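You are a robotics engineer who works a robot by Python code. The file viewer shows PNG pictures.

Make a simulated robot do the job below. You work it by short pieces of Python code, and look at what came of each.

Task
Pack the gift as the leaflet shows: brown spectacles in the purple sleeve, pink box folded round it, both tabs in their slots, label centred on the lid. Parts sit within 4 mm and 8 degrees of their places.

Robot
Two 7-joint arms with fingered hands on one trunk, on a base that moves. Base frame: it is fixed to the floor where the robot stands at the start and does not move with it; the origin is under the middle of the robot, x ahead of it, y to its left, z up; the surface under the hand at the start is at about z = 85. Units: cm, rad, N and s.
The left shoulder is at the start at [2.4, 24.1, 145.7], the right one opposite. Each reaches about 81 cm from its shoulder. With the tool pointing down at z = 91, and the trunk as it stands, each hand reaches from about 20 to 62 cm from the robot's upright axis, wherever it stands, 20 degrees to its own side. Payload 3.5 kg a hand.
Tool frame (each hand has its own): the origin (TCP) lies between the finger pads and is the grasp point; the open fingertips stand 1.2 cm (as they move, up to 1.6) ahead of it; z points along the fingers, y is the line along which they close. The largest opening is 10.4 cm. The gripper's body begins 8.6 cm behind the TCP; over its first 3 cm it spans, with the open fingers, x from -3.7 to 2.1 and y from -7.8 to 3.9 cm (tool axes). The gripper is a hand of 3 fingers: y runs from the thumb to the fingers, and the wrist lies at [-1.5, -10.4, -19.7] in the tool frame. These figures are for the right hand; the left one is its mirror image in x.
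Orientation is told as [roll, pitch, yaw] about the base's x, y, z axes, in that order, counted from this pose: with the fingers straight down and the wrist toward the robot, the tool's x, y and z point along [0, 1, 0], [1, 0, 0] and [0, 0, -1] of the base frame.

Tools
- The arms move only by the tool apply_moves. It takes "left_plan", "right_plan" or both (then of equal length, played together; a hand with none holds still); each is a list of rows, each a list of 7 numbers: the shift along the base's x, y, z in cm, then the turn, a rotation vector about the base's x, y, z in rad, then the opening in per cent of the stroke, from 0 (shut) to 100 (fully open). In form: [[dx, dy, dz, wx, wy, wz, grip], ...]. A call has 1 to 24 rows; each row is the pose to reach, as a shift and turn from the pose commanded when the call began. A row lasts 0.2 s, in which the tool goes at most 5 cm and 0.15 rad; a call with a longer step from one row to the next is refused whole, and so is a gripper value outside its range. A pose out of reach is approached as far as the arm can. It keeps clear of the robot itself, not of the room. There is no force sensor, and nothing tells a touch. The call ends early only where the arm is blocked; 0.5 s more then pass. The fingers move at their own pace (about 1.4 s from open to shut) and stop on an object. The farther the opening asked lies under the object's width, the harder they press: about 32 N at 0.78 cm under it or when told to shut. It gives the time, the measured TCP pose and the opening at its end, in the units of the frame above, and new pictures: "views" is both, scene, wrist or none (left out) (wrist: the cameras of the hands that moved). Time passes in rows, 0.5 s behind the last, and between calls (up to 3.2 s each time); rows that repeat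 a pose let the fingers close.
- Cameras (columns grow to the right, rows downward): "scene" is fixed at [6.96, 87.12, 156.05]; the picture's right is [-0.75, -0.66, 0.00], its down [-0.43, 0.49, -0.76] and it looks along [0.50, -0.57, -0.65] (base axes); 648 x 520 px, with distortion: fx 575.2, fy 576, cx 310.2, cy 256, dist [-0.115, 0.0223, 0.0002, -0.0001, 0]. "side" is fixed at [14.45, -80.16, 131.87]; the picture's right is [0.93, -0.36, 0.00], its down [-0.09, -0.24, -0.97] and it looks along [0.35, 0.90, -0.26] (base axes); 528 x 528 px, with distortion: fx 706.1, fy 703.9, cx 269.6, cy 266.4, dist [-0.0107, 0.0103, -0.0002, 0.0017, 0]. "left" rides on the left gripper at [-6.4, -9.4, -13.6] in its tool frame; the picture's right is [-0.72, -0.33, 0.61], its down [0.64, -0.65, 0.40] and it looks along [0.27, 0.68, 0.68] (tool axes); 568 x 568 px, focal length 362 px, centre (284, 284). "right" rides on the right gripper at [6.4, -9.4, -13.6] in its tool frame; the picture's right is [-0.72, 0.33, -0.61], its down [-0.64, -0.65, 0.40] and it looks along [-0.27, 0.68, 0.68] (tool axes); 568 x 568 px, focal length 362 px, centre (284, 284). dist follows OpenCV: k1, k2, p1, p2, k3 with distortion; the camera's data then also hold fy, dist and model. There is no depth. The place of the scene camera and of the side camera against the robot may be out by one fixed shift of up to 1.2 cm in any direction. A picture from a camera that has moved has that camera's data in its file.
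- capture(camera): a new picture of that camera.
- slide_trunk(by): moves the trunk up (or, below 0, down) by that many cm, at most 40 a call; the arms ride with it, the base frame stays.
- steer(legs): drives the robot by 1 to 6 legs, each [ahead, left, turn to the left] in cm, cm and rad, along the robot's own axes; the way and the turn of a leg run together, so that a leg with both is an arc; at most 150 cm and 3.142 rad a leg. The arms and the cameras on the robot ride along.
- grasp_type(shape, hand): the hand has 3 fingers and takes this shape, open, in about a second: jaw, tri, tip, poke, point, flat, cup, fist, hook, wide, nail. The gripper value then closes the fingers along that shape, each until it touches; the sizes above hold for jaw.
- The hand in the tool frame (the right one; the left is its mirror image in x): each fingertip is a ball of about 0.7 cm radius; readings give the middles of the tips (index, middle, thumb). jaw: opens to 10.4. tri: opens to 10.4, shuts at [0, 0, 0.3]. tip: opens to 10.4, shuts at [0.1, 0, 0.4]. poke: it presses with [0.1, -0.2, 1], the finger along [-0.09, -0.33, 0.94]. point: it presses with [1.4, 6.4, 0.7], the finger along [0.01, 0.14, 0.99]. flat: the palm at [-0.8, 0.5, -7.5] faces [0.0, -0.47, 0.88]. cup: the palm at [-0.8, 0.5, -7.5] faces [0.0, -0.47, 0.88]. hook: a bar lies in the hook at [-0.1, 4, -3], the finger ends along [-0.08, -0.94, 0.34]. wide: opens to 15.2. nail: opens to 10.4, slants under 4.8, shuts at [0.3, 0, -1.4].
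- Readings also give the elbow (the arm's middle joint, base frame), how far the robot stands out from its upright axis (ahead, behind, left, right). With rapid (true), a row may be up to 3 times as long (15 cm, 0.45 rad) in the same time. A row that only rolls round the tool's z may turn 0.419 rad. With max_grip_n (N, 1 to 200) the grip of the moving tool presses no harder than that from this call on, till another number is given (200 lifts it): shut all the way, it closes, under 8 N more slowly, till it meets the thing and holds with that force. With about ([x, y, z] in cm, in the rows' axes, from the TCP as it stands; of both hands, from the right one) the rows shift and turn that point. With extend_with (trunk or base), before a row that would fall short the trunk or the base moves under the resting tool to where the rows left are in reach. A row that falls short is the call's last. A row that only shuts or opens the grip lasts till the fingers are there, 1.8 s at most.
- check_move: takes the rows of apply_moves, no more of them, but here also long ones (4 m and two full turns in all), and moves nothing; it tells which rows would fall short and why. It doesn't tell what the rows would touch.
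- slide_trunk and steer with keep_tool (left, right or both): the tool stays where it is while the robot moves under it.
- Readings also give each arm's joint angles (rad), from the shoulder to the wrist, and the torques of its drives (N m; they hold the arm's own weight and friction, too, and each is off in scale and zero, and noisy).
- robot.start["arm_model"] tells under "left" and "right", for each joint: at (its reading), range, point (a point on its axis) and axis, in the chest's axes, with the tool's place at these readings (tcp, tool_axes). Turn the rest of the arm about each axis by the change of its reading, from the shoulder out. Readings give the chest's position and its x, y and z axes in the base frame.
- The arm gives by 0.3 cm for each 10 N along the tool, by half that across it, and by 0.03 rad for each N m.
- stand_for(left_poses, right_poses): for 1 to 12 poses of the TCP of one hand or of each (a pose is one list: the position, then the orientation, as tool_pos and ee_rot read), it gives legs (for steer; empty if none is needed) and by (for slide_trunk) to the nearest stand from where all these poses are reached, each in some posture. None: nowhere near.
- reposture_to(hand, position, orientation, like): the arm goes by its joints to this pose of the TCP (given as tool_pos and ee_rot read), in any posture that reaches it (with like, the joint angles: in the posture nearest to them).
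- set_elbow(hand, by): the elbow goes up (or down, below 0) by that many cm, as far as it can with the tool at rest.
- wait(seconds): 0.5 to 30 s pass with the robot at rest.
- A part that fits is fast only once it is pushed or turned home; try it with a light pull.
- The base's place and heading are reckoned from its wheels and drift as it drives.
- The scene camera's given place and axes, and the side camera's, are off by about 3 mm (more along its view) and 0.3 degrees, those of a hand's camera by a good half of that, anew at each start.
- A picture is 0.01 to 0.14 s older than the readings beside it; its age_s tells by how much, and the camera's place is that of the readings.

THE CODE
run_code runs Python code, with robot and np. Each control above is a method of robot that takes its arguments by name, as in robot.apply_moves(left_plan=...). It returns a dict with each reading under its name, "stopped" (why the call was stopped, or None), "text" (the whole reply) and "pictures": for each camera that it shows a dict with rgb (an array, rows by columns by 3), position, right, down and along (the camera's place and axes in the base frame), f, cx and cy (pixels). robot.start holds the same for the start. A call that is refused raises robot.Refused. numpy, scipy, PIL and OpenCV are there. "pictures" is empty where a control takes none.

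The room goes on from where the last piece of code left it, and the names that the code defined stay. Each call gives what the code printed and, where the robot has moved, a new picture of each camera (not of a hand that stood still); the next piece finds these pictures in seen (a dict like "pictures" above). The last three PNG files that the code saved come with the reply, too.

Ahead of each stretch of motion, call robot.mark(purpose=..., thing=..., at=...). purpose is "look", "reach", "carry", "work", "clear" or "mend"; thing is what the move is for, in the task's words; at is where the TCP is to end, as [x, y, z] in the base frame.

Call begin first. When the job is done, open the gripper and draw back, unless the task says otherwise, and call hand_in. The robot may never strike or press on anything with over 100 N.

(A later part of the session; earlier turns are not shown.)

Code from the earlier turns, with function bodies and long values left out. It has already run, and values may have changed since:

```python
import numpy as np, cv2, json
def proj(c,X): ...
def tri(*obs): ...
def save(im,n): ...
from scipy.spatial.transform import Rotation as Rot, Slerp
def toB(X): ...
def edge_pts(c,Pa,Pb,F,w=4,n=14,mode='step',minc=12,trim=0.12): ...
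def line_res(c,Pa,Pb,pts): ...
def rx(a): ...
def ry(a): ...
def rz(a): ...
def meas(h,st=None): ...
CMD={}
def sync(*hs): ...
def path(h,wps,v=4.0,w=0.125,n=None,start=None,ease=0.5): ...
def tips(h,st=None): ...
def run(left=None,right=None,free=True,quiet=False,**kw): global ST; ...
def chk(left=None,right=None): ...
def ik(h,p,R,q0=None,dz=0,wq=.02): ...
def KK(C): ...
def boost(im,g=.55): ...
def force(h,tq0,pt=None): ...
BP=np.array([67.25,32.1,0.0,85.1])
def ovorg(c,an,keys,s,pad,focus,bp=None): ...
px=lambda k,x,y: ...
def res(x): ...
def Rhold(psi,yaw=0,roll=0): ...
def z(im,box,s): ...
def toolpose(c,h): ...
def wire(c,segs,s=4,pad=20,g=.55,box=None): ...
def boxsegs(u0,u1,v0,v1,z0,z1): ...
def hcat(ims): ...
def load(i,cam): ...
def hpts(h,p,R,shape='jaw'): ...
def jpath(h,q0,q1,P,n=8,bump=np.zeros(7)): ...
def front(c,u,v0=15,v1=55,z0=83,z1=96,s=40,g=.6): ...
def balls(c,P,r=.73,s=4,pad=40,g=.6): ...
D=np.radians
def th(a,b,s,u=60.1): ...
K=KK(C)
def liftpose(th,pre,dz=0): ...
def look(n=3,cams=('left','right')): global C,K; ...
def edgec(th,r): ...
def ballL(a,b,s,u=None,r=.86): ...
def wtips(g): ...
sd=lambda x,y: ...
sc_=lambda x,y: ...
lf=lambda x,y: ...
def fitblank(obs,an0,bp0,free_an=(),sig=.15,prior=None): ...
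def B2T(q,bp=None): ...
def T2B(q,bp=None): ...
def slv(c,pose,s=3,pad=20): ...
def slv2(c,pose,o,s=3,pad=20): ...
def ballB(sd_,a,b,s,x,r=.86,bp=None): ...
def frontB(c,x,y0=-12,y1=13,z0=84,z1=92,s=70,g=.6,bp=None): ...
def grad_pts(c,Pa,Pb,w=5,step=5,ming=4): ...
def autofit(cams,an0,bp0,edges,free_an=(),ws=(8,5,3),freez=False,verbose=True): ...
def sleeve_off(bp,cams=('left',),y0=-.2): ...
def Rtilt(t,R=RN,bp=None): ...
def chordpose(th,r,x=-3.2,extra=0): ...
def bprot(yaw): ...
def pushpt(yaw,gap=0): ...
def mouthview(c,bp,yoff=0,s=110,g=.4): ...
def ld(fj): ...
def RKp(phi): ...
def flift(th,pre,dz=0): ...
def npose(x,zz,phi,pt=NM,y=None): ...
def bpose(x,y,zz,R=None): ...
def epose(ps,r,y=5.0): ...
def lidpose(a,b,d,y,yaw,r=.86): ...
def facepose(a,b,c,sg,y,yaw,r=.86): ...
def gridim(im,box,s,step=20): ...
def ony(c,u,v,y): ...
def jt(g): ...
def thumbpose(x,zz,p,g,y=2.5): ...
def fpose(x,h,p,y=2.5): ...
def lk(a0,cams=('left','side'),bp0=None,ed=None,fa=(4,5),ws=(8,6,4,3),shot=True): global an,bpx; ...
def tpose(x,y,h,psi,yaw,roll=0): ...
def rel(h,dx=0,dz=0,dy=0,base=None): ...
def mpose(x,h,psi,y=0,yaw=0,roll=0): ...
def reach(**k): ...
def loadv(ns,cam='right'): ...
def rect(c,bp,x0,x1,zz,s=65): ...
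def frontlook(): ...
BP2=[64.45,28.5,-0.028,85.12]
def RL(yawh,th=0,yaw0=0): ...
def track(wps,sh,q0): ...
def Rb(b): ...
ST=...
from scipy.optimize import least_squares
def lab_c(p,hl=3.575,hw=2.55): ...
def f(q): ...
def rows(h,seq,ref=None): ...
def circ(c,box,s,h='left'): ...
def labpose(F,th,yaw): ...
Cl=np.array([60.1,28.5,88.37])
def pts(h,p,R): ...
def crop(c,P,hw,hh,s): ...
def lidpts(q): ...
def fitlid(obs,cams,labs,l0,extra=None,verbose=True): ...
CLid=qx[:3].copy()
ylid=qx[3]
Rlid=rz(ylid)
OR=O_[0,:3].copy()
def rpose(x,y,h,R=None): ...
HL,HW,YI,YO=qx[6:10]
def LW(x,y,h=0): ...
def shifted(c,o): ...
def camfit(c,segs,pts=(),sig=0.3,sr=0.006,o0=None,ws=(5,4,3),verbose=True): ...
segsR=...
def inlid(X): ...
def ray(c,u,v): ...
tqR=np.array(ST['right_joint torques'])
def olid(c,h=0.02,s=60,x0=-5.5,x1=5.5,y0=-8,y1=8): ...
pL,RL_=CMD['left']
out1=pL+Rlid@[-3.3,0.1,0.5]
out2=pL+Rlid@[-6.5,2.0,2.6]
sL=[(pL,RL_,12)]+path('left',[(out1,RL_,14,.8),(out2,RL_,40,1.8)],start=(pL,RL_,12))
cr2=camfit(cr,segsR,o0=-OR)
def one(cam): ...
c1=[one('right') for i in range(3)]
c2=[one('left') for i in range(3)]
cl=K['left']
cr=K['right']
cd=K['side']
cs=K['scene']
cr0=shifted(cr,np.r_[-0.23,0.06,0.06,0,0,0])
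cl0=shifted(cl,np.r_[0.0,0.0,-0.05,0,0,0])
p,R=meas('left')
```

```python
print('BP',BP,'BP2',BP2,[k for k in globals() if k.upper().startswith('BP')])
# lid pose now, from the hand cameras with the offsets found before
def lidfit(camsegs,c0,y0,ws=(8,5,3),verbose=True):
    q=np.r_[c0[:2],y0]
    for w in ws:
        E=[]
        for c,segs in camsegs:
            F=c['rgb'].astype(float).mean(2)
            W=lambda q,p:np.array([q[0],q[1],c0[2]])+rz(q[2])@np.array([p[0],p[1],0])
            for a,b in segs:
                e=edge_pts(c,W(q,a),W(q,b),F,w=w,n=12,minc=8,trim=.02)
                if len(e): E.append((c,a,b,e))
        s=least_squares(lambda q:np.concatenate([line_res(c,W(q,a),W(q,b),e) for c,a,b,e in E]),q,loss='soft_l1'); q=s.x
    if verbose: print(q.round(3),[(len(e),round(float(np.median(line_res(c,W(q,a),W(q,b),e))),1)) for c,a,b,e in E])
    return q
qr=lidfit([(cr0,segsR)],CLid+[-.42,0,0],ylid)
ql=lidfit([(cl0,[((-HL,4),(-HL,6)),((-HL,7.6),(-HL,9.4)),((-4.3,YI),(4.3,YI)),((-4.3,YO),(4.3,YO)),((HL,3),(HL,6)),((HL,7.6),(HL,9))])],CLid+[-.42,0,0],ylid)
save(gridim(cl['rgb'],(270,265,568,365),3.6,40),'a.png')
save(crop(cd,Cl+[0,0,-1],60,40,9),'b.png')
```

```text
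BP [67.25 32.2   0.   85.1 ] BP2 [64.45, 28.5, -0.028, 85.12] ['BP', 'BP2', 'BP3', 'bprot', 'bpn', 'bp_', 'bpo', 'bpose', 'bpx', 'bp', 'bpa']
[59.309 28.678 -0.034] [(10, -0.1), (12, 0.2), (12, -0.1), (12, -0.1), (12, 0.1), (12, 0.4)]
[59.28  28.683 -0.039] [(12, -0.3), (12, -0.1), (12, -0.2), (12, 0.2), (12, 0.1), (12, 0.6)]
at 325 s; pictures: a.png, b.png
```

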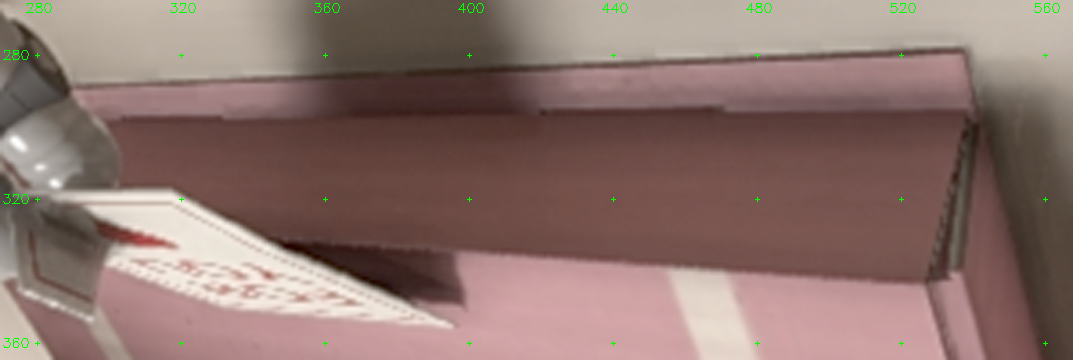

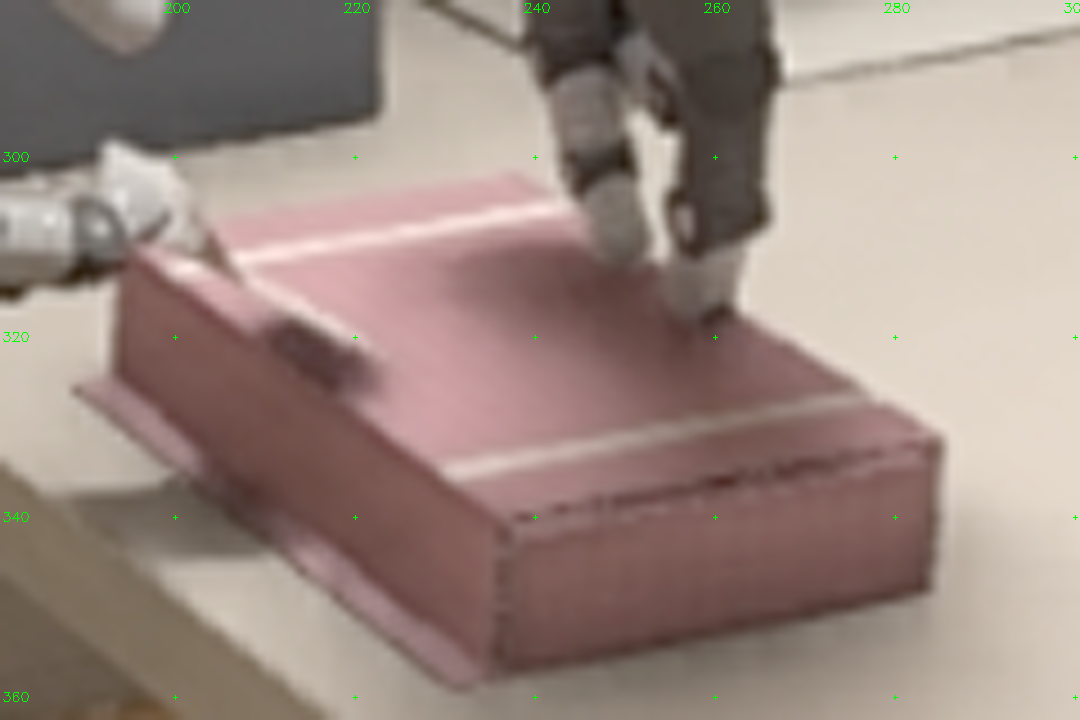

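```python
CLid=np.array([59.29,28.68,88.38]); ylid=-0.036; Rlid=rz(ylid)
pR,RR=CMD['right']; sync('left'); pL,RL_=CMD['left']
slide=Rlid@np.array([0,1.6,0]); CLid=CLid+slide
Fw=np.array([55.79,29.25,88.87]); Fr=(Fw-pL)@RL_     # far-edge midpoint in the tool frame, fingers at y=3.35
Ft2=Fr+[0,2.55,0]
Rn=rz(ylid+0.016)@ry(-D(8))@RL_
print('check pitch sign',(Rn@np.array([-0.77,-0.46,6.95])/7.0).round(2),(RL_@np.array([-0.77,-0.46,6.95])/7.0).round(2))
pn=LW(3.85,0,1.3)-Rn@Ft2
print(pn,'index',inlid(pn+Rn@[-0.67,5.9,.3]),'thumb',inlid(pn+Rn@[0,-6,.2]))
Rr2=Rhold(D(88),ylid,0.043)
hov=rpose(2.75,0,3.6)
sR=path('right',[(pR+slide,RR,18)],n=4)+path('right',[(hov,Rr2,18)],start=(pR+slide,RR,18),n=4)
sR+=[sR[-1]]*7
# left: fingertip path, with the opening compensated
i0=np.array([-0.67,3.35,.3]); I0=pL+RL_@i0; I1=pn+Rn@[-0.67,5.9,.3]
sl=Slerp([0,1],Rot.from_matrix([RL_,Rn])); sL=[]
n=15
for k in range(1,n+1):
    s=k/n; s=3*s*s-2*s**3; g=40+60*min(1,max(0,(s-.1)/.9)); Rk=sl(s).as_matrix()
    I=I0+(I1-I0)*s+np.array([0,0,1.0*np.sin(np.pi*s**.6)])
    sL.append((I-Rk@[-0.67,3.35+2.55*(g-40)/60,.3],Rk,g))
print([inlid(p+R@(Fr+[0,2.55*(g-40)/60,0])).round(1).tolist() for p,R,g in sL])
chk(left=sL,right=sR)
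```

```text
check pitch sign [ 0.92 -0.04 -0.39] [ 0.86 -0.02 -0.52]
[58.91  33.656 95.536] index [-2.436 -0.281  2.847] thumb [ 1.701  7.482 10.89 ]
[[-3.4, -1.1, 0.7], [-3.2, -1.1, 1.0], [-2.7, -1.0, 1.3], [-2.2, -1.0, 1.5], [-1.6, -0.9, 1.7], [-0.9, -0.7, 1.8], [-0.2, -0.6, 1.8], [0.5, -0.5, 1.7], [1.3, -0.4, 1.7], [2.0, -0.3, 1.6], [2.6, -0.2, 1.5], [3.1, -0.1, 1.4], [3.5, -0.1, 1.4], [3.8, -0.0, 1.3], [3.9, -0.0, 1.3]]
every row is in reach
left fingertips at the last pose, as now bent (base frame): [[52.7, 40.5, 93.2], [53.2, 39.4, 94.5], [54.3, 44.3, 97.3]]
right fingertips at the last pose, as now bent (base frame): [[56.8, 40.9, 92.1], [57.8, 38.9, 97.1], [57.2, 37.6, 92.0]]
at 325 s; pictures: scene, side
```

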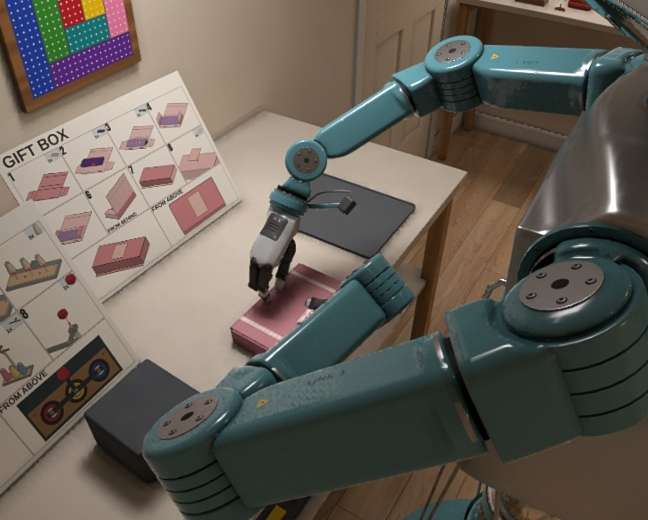

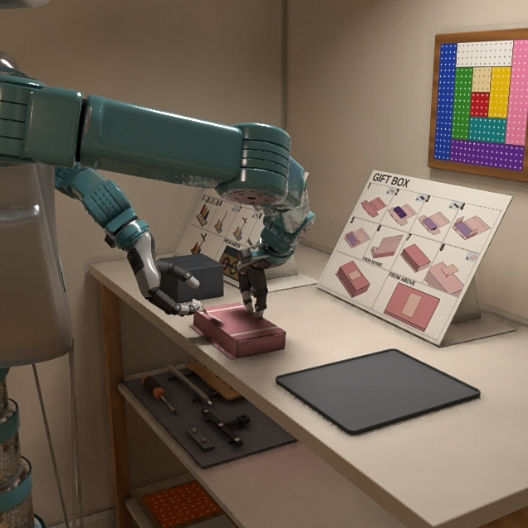

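```python
pn=LW(3.85,0,1.8)-Rn@Ft2; hov=rpose(2.75,0,4.0)
sR=path('right',[(pR+slide,RR,18)],n=4)+path('right',[(pR+slide+[0,0,1.0],RR,18),(hov,Rr2,18)],start=(pR+slide,RR,18),v=1.0,n=5)
sR+=[sR[-1]]*(n-len(sR))
I1=pn+Rn@[-0.67,5.9,.3]; sL=[]
for k in range(1,n+1):
    s=k/n; s=3*s*s-2*s**3; g=40+60*min(1,max(0,(s-.1)/.9)); Rk=sl(s).as_matrix()
    I=I0+(I1-I0)*s+np.array([0,0,0.9*np.sin(np.pi*s**.6)])
    sL.append((I-Rk@[-0.67,3.35+2.55*(g-40)/60,.3],Rk,g))
assert reach(left=sL,right=sR)
robot.mark(purpose='mend',thing='label',at=toB(pn).tolist())
run(left=sL,right=sR)
look(2,['left','right','side','scene']); look(6,['left','right','side','scene'])
cl=K['left']; cr=K['right']; cd=K['side']; cs=K['scene']
save(gridim(cr['rgb'],(130,170,340,420),5,20),'a.png')
save(gridim(cl['rgb'],(240,180,568,480),3.2,20),'b.png')
save(crop(cd,CLid+[0,0,2],60,45,9),'c.png')
```

```text
left tcp [58.93 33.85 96.09] rpy [ 1.07   0.687 -2.073] err [0.02 0.2  0.05] [0.004 0.008 0.005] w 9.62 jaw
   tips [[56.99, 30.34, 92.02], [57.25, 28.94, 92.84], [61.24, 37.81, 99.82]] tool [[-0.53, 5.69, 0.28], [1.07, 6.02, 0.43], [0.04, -5.91, 0.11]]
   q [1.183, 0.665, -1.66, 2.105, 0.403, -0.864, -0.997] tq [11.19, 1.35, 4.03, 2.39, -0.56, 0.45, 0.0] elbow [ 40.  70. 116.]
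right tcp [62.03 30.42 92.71] rpy [-0.029 -0.038  1.538] err [-0.22  0.28 -0.06] [-0.005  0.006  0.003] w 1.96 tip
   tips [[62.01, 32.04, 92.36], [62.85, 29.9, 97.49], [61.95, 28.7, 92.32]] tool [[0.09, 1.6, 0.41], [-0.97, -0.31, -4.77], [0.04, -1.74, 0.32]]
   q [1.559, 0.3, -1.972, 1.309, 2.159, -0.583, -0.916] tq [15.04, -0.22, 6.14, 0.0, 0.35, 0.29, 0.1] elbow [ 47.  -1. 124.]
t 328.8 chest [ 15.5  29.7 127.7] stopped None
at 339 s; pictures: scene, right, left, side, a.png, b.png, c.png
```

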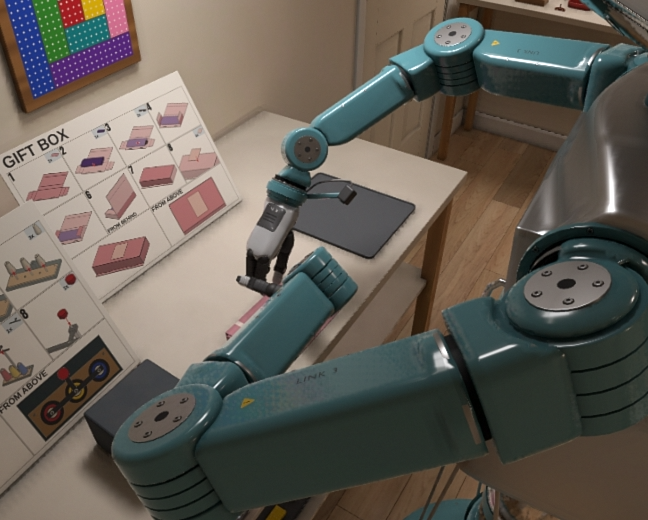

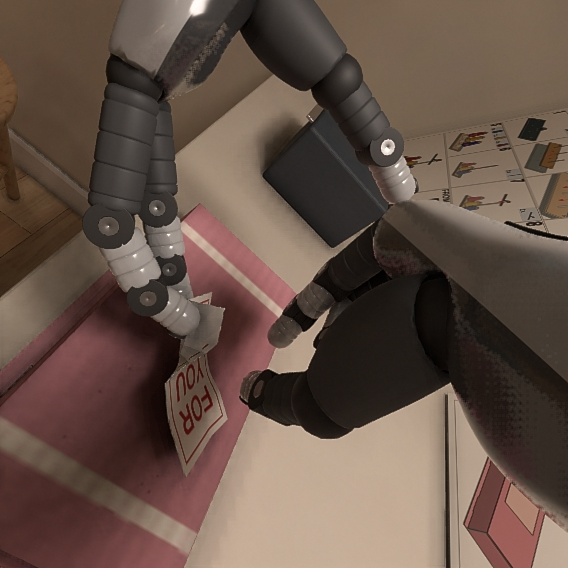

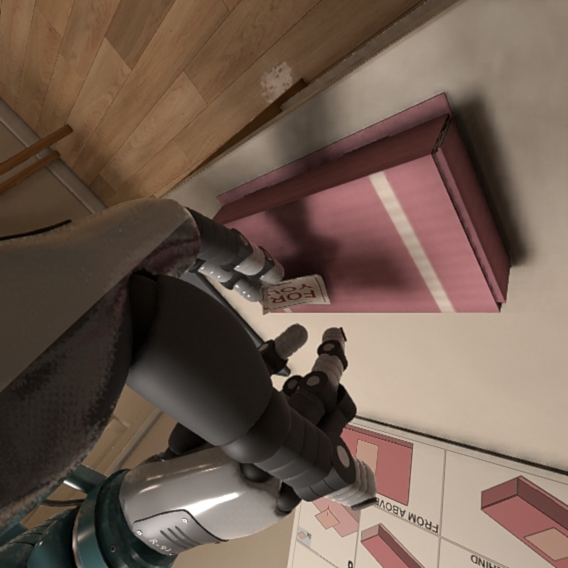

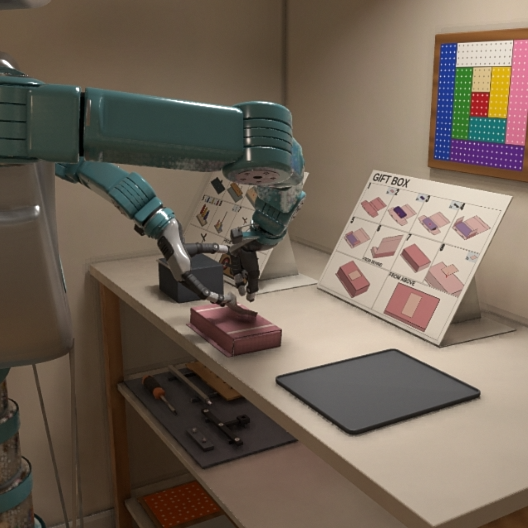

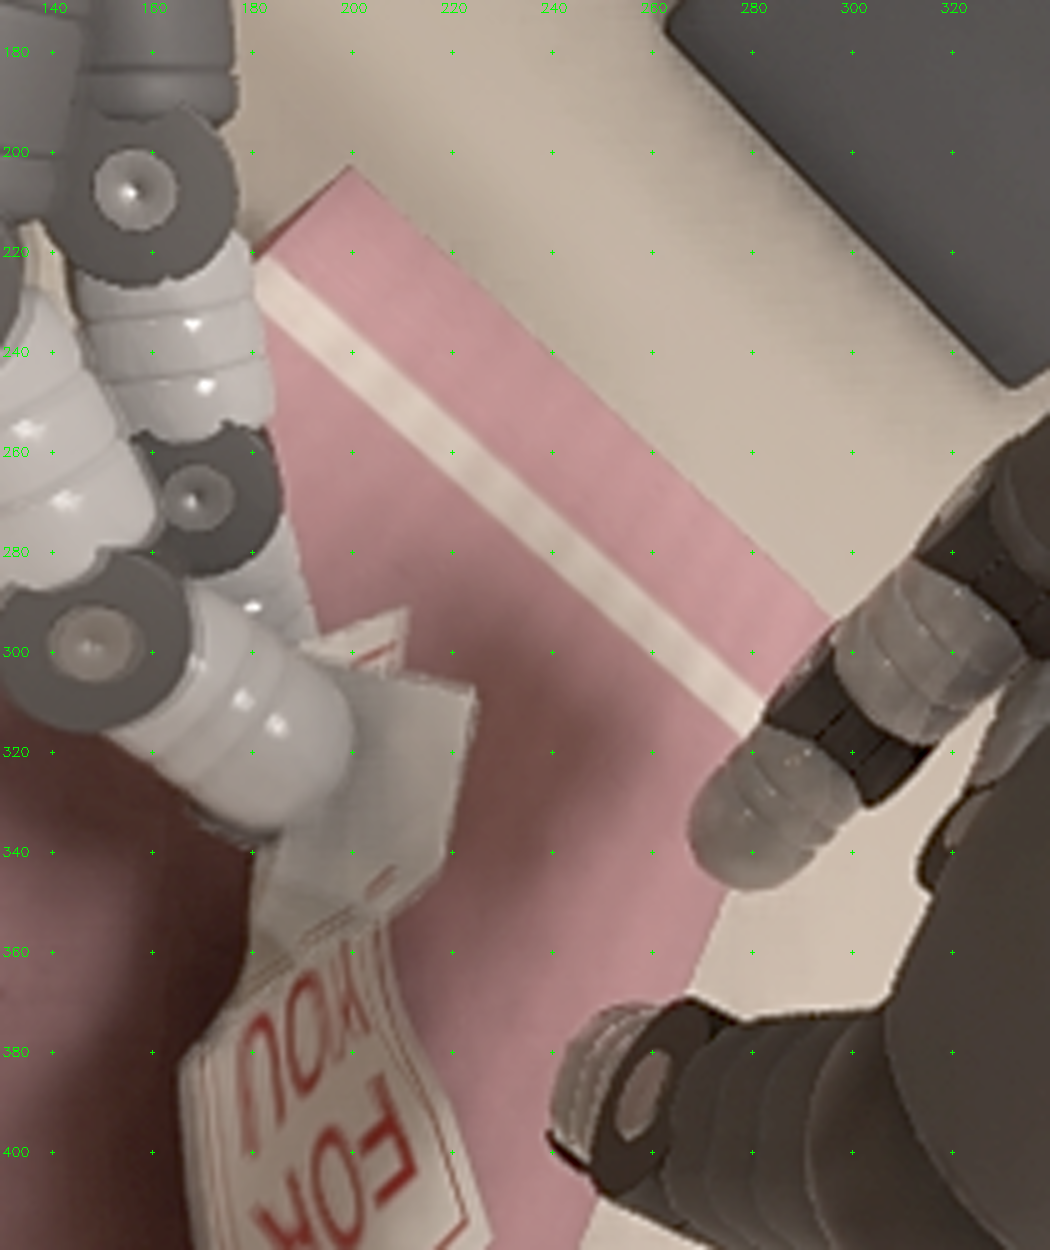

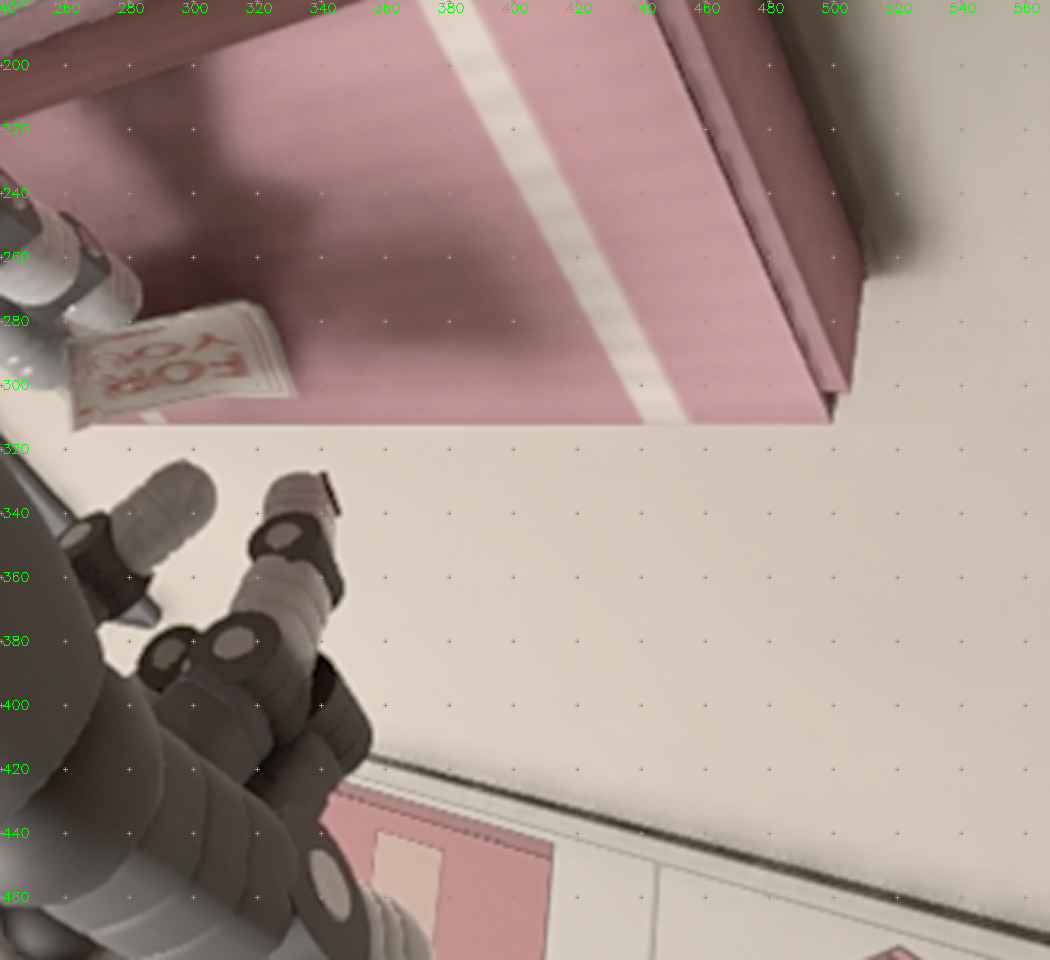

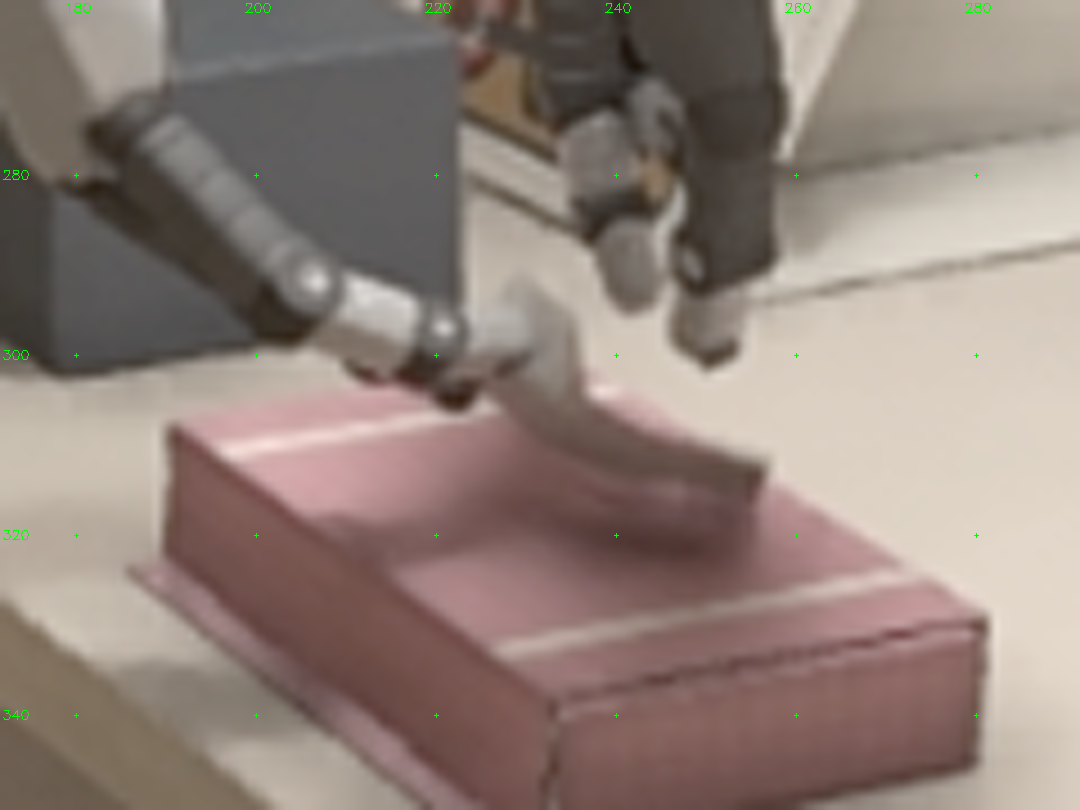

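```python
cr=one('right'); cl=one('left'); cd=one('side'); cr_b=one('right')
save(hcat([gridim(c['rgb'],(140,280,260,490),4.4,20) for c in (cr,cr_b)]),'a.png')
save(gridim(cl['rgb'],(240,250,350,330),9,10),'b.png')
save(crop(cd,CLid+[0,0,2],45,30,12),'c.png')
ST2=robot.capture(camera='left'); print(ST2['text'][:900])
```

```text
taken
at 344 s; pictures: a.png, b.png, c.png
```

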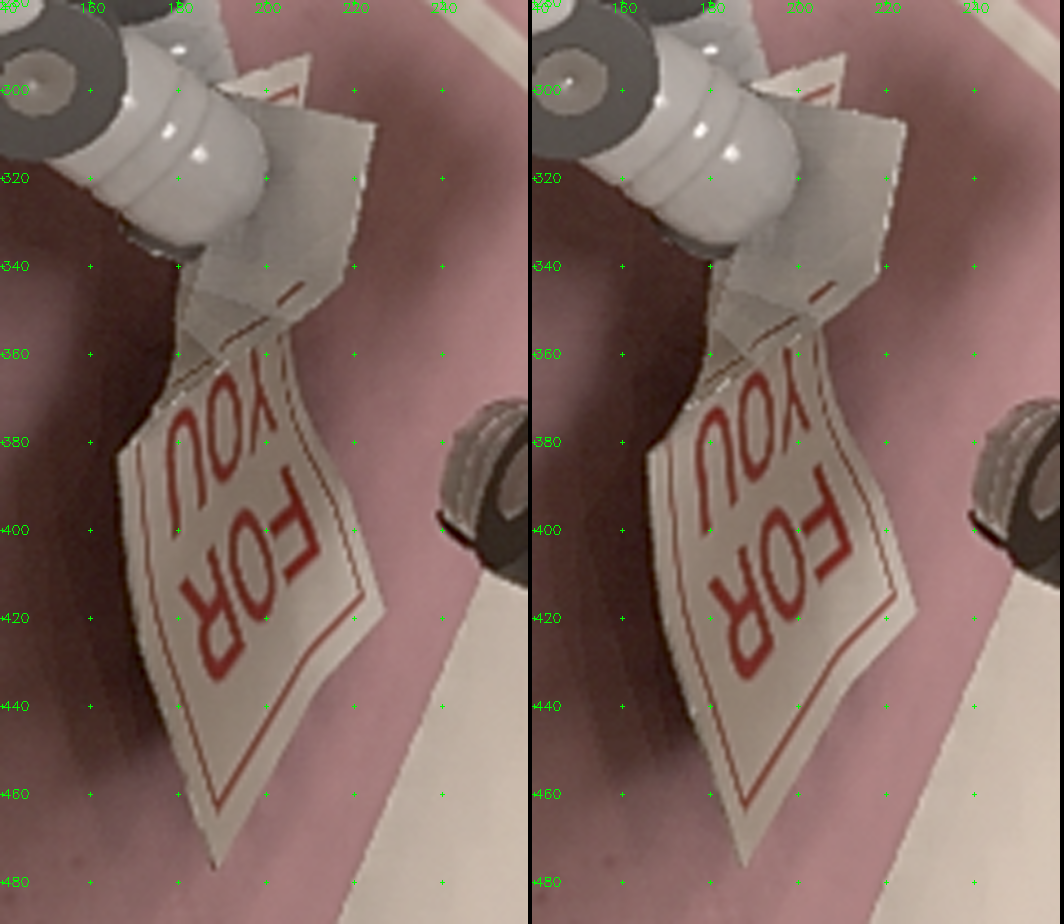

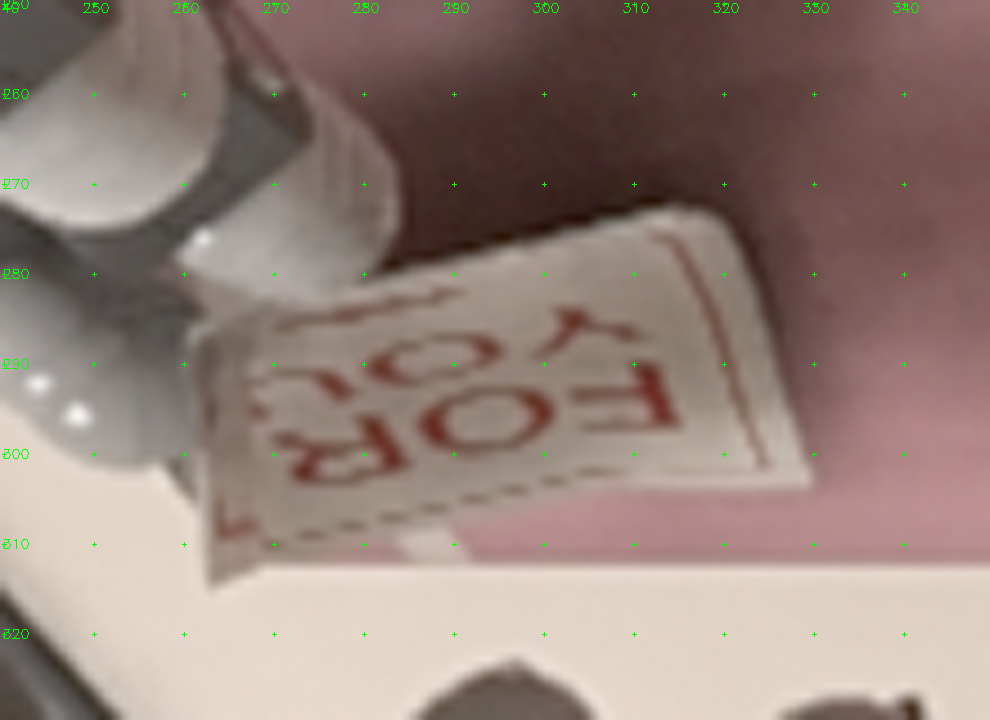

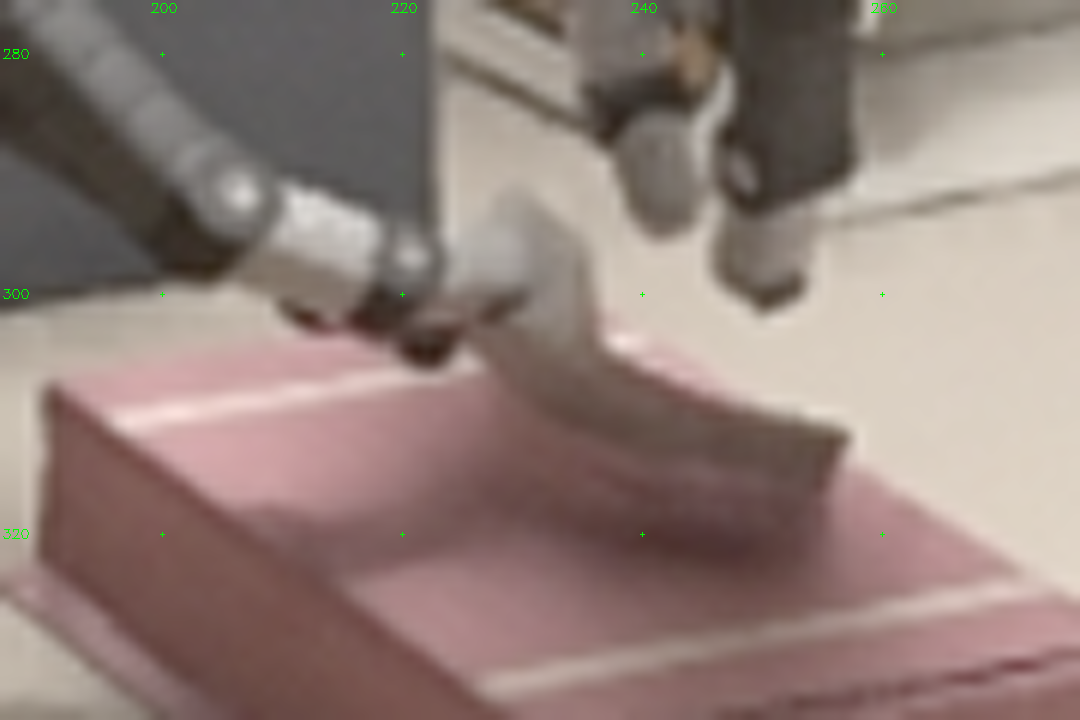

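```python
cr0=shifted(cr,np.r_[-0.15,0.06,0.0,0,0,0]); cl0=shifted(cl,np.r_[0.07,0.0,-0.03,0,0,0])
segsRb=[((HL,-8.5),(HL,-3)),((-3.5,-YI),(4.3,-YI)),((-2.5,-YO),(4.3,-YO)),((-4,YI),(3.5,YI)),((-4,YO),(3.5,YO)),((-4.3,HW),(3.5,HW))]
segsLb=[((-HL,0),(-HL,6)),((-HL,7.6),(-HL,9.4)),((-4.3,YI),(4.3,YI)),((-4.3,YO),(4.3,YO)),((HL,-3),(HL,6)),((HL,7.6),(HL,9))]
qr=lidfit([(cr0,segsRb)],CLid+[-.2,.1,0],ylid,ws=(12,8,5,3)); ql=lidfit([(cl0,segsLb)],CLid+[-.2,.1,0],ylid,ws=(12,8,5,3))
q=(qr+ql)/2; CLid=np.array([q[0],q[1],88.38]); ylid=q[2]; Rlid=rz(ylid)
cr2=camfit(cr,segsRb,o0=-OR); cl2=camfit(cl,segsLb)
for k,o in(('fl',[(cr2,227,418.3),(cl2,329.8,303.6)]),('fr',[(cr2,188.3,477),(cl2,262.7,314.7)]),('fr side',[(cr2,188.3,477),(cd,257.3,311.5)]),
           ('nr',[(cr2,225,307.5),(cl2,262.7,314.7)]),('nr side',[(cr2,225,307.5),(cd,229.5,290.7)]),('fk',[(cr2,212,434.5),(cl2,311,303.3)]),('nl',[(cr2,209.7,292),(cl2,317,273)]),('kr',[(cr2,166,383),(cd,236.5,304.5)])):
    t=tri(*o); print(k,inlid(t[0]).round(2),t[1])
print([inlid(t).round(2) for t in tips('left')])
save(olid(cr2,0.1),'a.png'); save(olid(cl2,0.1),'b.png')
```

```text
[59.39  30.028 -0.029] [(9, 0.0), (12, 0.5), (12, -0.2), (12, -0.2), (12, -0.2), (6, -0.3)]
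[59.279 30.088 -0.033] [(11, 0.1), (12, 0.2), (12, -0.2), (12, 0.2), (12, -0.2), (12, -0.3)]
[-0.227  0.134  0.02  -0.002 -0.    -0.001] [(9, 0.02), (12, 0.46), (12, -0.37), (12, -0.11), (12, 0.07), (6, -0.1)]
[ 0.072  0.013 -0.015 -0.002 -0.001  0.001] [(11, -0.08), (12, 0.03), (12, -0.23), (12, 0.19), (12, 0.04), (12, -0.0)]
fl [ 3.77 -1.49  0.03] [0.02, 0.02]
fr [ 2.04 -5.6   2.74] [0.02, 0.02]
fr side [ 2.2  -5.48  2.3 ] [0.01, 0.01]
nr [-1.05 -0.26  5.55] [0.0, 0.0]
nr side [-0.9  -0.1   5.28] [0.09, 0.09]
fk [ 3.23 -2.8   0.44] [0.05, 0.05]
nl [-1.3   2.31  2.51] [0.05, 0.05]
kr [-0.98 -3.44  3.55] [0.03, 0.03]
[array([-2.35,  0.21,  3.64]), array([-2.05, -1.18,  4.46]), array([ 1.66,  7.81, 11.44])]
at 344 s; pictures: a.png, b.png
```

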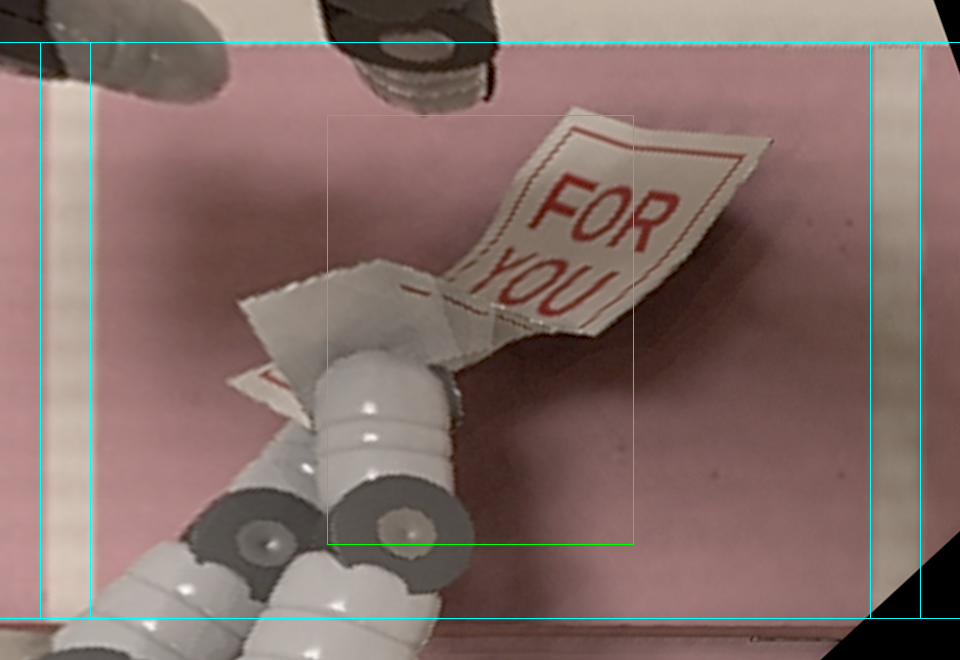

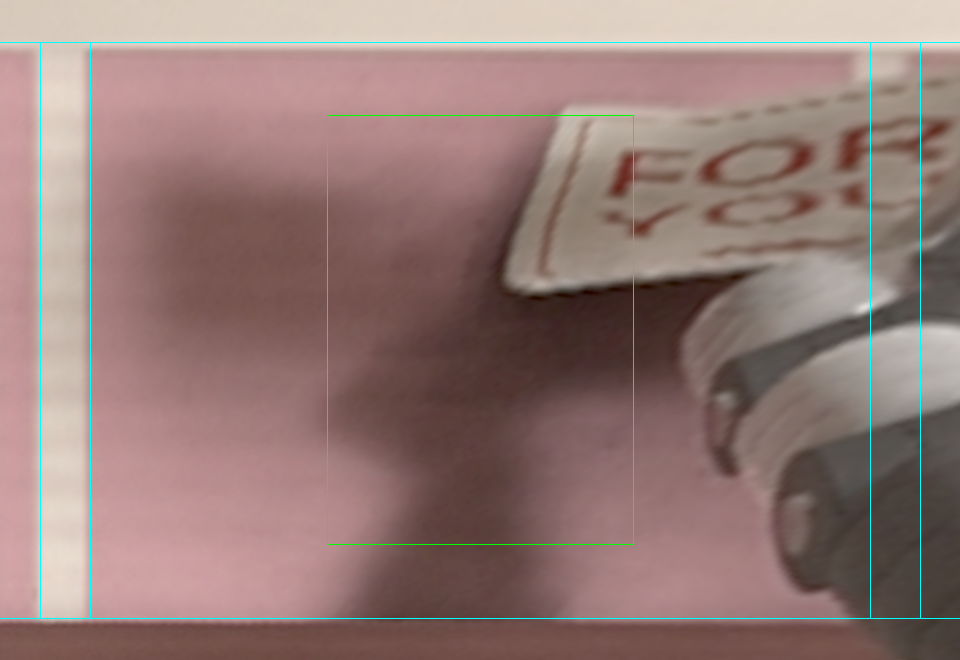

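```python
p,R=meas('left')
now={'nl':LW(-1.3,2.31,2.51),'nr':LW(-1.0,-.2,5.45),'fr':LW(2.15,-5.5,2.4),'fl':LW(3.77,-1.49,.03),'kr':LW(-.98,-3.44,3.55)}
idx=np.array([-0.53,5.69,.28]); idx0=np.array([-0.67,3.36,.3])
T_={k:(v-p)@R-idx for k,v in now.items()}
old={'nl':np.array([-1.94,.72,-.62]),'nr':np.array([.87,1.34,-.28]),'fl':np.array([-2.71,.26,6.33]),'fr':np.array([.99,3.66,6.91])}
old={k:v-idx0 for k,v in old.items()}
for k in T_: print(k,T_[k].round(2),old.get(k), np.degrees(np.arctan2(T_[k][1],T_[k][2])).round(0), None if k not in old else np.degrees(np.arctan2(old[k][1],old[k][2])).round(0))
for ks in(['nl','nr','fr'],['nl','nr','fr','fl']):
    A=np.array([T_[k] for k in ks]);B=np.array([old[k] for k in ks]); r,e=Rot.align_vectors(A-A.mean(0),B-B.mean(0)); print(np.degrees(r.as_rotvec()).round(0),e,(A.mean(0)-r.apply(B.mean(0))).round(2))
```

```text
nl [-2.08 -1.1   1.12] [-1.27 -2.64 -0.92] -45.0 -109.0
nr [ 1.75 -1.35  0.62] [ 1.54 -2.02 -0.58] -65.0 -106.0
fr [4.02 3.13 5.33] [1.66 0.3  6.61] 30.0 3.0
fl [-0.17  1.31  7.19] [-2.04 -3.1   6.03] 10.0 -27.0
kr [2.78 2.08 1.76] None 50.0 None
[-27.  15. -18.] 0.8072255188880585 [0.42 1.   0.31]
[-26.  16. -17.] 0.8314027184845774 [0.4  1.   0.29]
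at 344 s; pictures: none, as the robot has not moved
```

```python
sync('right'); p,R=meas('right')
def plane_view(c,O,e1,e2,a0,a1,b0,b1,s=50):
    A,B=np.meshgrid(a0+np.arange(int((a1-a0)*s))/s,b0+np.arange(int((b1-b0)*s))/s)
    uv=proj(c,O+A[...,None]*e1+B[...,None]*e2).astype(np.float32)
    im=np.ascontiguousarray(boost(cv2.remap(c['rgb'],uv[...,0],uv[...,1],cv2.INTER_CUBIC),.5))
    for a in range(int(a0),int(a1)+1):
        cv2.putText(im,str(a),(int((a-a0)*s)-5,12),0,.45,(0,255,0),1)
        for b in range(int(b0),int(b1)+1): cv2.drawMarker(im,(int((a-a0)*s),int((b-b0)*s)),(0,255,0),cv2.MARKER_CROSS,4,1)
    for b in range(int(b0),int(b1)+1): cv2.putText(im,str(b),(2,int((b-b0)*s)+4),0,.45,(0,255,0),1)
    return im
save(plane_view(cl,p,R[:,1],R[:,2],-10,7,-13,2),'a.png')
# right edge of the label: right camera against side camera
cdo=shifted(cd,np.r_[-0.076,-0.04,0.13,0,0,0])
side_poly=np.array([[236.5,304.5],[242,307],[248,309.2],[253,310.3],[257.3,311.5]])
for uv in [(166,383),(167.5,405),(171,425),(178,450),(188.3,477)]:
    o,d=ray(cr2,*uv); ts=np.linspace(10,25,1500); Q=o+ts[:,None]*d; s_=proj(cdo,Q)
    e=np.abs(s_[:,1]-np.interp(s_[:,0],side_poly[:,0],side_poly[:,1])); i=e.argmin(); print(uv,inlid(Q[i]).round(2),s_[i].round(1))
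a_=np.array([.8,-.53,-.29]); b_=np.array([.31,.77,-.56]); n_=np.cross(a_,b_); n_/=np.linalg.norm(n_); b_=np.cross(n_,a_); a_=np.cross(b_,n_)
Lnow=Rlid@np.c_[a_/np.linalg.norm(a_),b_/np.linalg.norm(b_),n_]
def toolfor(L,phi,steep=0):
    Rt=np.c_[-L[:,0],L[:,2],L[:,1]]
    return Rt@Rot.from_euler('x',D(steep)).as_matrix()@Rot.from_euler('y',D(phi)).as_matrix()
Lfin=Rlid@rx(-D(48))
for phi in(15,0,-15,-30):
    for nm,Rt,P in(('now',toolfor(Lnow,phi,10),LW(.5,-3.55,2.6)),('fin',toolfor(Lfin,phi,-6),LW(1.1,-1,2.4))):
        q,e=ik('right',P,Rt); print(phi,nm,'z',Rt[:,2].round(2),'y',Rt[:,1].round(2),q.round(2),round(e,2),'wrist',(P+Rt@[-1.5,-10.4,-19.7]).round(0),'cam',(P+Rt@[6.4,-9.4,-13.6]).round(0))
```

```text
(166, 383) [-0.97 -3.48  3.61] [237.1 304.8]
(167.5, 405) [-0.36 -4.02  3.3 ] [241.4 306.7]
(171, 425) [ 0.26 -4.47  3.03] [245.5 308.3]
(178, 450) [ 1.12 -4.99  2.74] [251.1 309.9]
(188.3, 477) [ 2.17 -5.51  2.41] [257.5 311.5]
15 now z [ 0.02  0.81 -0.59] y [0.58 0.47 0.67] [ 0.61  0.57 -1.03  1.32  2.71 -0.6  -1.56] 0.0 wrist [54.  5. 95.] cam [49. 13. 96.]
15 fin z [-0.24  0.73 -0.65] y [0.02 0.67 0.74] [ 1.04  0.05 -1.27  0.2   2.69 -1.54 -1.94] 0.14 wrist [66.  8. 96.] cam [57. 12. 94.]
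0 now z [ 0.23  0.69 -0.69] y [0.58 0.47 0.67] [ 0.47  0.61 -0.93  1.59  2.36 -0.26 -1.42] 0.0 wrist [50.  7. 97.] cam [46. 16. 96.]
0 fin z [ 0.02  0.74 -0.67] y [0.02 0.67 0.74] [ 0.87  0.41 -1.23  0.98  2.7  -0.99 -1.98] 0.0 wrist [61.  7. 96.] cam [54. 13. 93.]
-15 now z [ 0.43  0.52 -0.74] y [0.58 0.47 0.67] [ 1.01  0.71 -1.78  1.77  2.01  0.52 -0.84] 0.0 wrist [46. 10. 98.] cam [44. 20. 95.]
-15 fin z [ 0.28  0.71 -0.65] y [0.02 0.67 0.74] [ 0.66  0.5  -1.03  1.28  2.56 -0.7  -2.08] 0.0 wrist [56.  8. 96.] cam [50. 15. 91.]
-30 now z [ 0.59  0.32 -0.74] y [0.58 0.47 0.67] [ 1.04  0.63 -1.88  1.86  2.3   0.87 -1.26] 0.0 wrist [43. 14. 99.] cam [43. 23. 94.]
-30 fin z [ 0.52  0.63 -0.58] y [0.02 0.67 0.74] [ 1.26  0.52 -2.19  1.46  1.31  0.79 -0.42] 0.0 wrist [51.  9. 95.] cam [48. 17. 90.]
at 344 s; pictures: a.png
```

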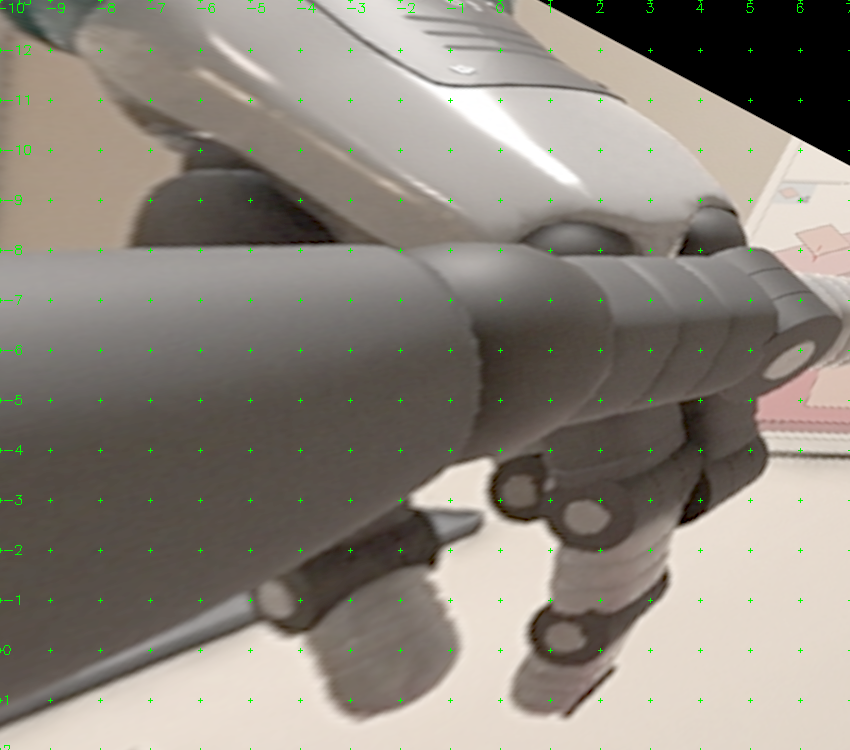

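```python
OR=np.array([0.15,-0.08,0.0])
Rg=toolfor(Lnow,0,6); print(Rg.round(2))
G=LW(0.5,-3.9,2.62)+OR; tmz=np.array([0.05,-0.04,0.34])
pg=G-Rg@tmz; pre=pg-2.3*Rg[:,2]
p,R=CMD['right']; sl=Slerp([0,1],Rot.from_matrix([R,Rg]))
sR=path('right',[(LW(2.8,-3.5,6.4),sl(.4).as_matrix(),18),(LW(0.7,-7.2,5.6),sl(.9).as_matrix(),18),(pre,Rg,18,1.0)],v=1.8)
print(len(sR)); print([ (inlid(p+R@[0,-1.7,.3]).round(1).tolist()) for p,R,g in sR])
chk(right=sR+[(pg,Rg,18)])
assert reach(right=sR)
robot.mark(purpose='mend',thing='label',at=toB(pg).tolist())
run(right=sR)
cr=one('right'); cl=one('left'); cd=one('side')
save(circ(cr,(130,230,380,480),4,'right'),'a.png')
save(circ(cl,(200,240,360,360),6,'right'),'b.png')
save(crop(cd,CLid+[0,-3,2],55,40,10),'c.png')
```

```text
[[-0.78  0.56  0.27]
 [ 0.55  0.42  0.72]
 [ 0.29  0.71 -0.64]]
12
[[2.6, -2.0, 4.4], [2.6, -2.8, 4.9], [2.5, -3.7, 5.3], [2.4, -4.5, 5.5], [2.3, -5.3, 5.4], [1.9, -6.2, 5.2], [1.2, -7.1, 4.9], [0.5, -7.7, 4.6], [0.0, -7.9, 4.3], [-0.3, -7.7, 4.0], [-0.6, -7.1, 3.4], [-0.8, -6.4, 2.9]]
every row is in reach
right fingertips at the last pose, as now bent (base frame): [[56.3, 35.5, 92.2], [55.3, 30.3, 93.8], [54.7, 33.8, 89.9]]
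right tcp [59.41 24.01 92.71] rpy [ 0.422 -0.799  0.641] err [ 0.2  -0.14  0.01] [-0.001 -0.004 -0.003] w 2.0 tip
   tips [[60.34, 25.02, 93.62], [58.66, 19.91, 95.25], [58.49, 23.54, 91.27]] tool [[0.09, 1.6, 0.41], [-0.97, -0.31, -4.77], [0.04, -1.74, 0.32]]
   q [0.365, 0.635, -0.782, 1.642, 2.423, -0.323, -1.513] tq [8.82, 2.74, 4.66, 4.3, 0.35, -0.23, 0.14] elbow [ 27. -11. 104.]
t 349.1 chest [ 15.7  29.6 127.7] stopped None
at 350 s; pictures: scene, right, side, a.png, b.png, c.png
```

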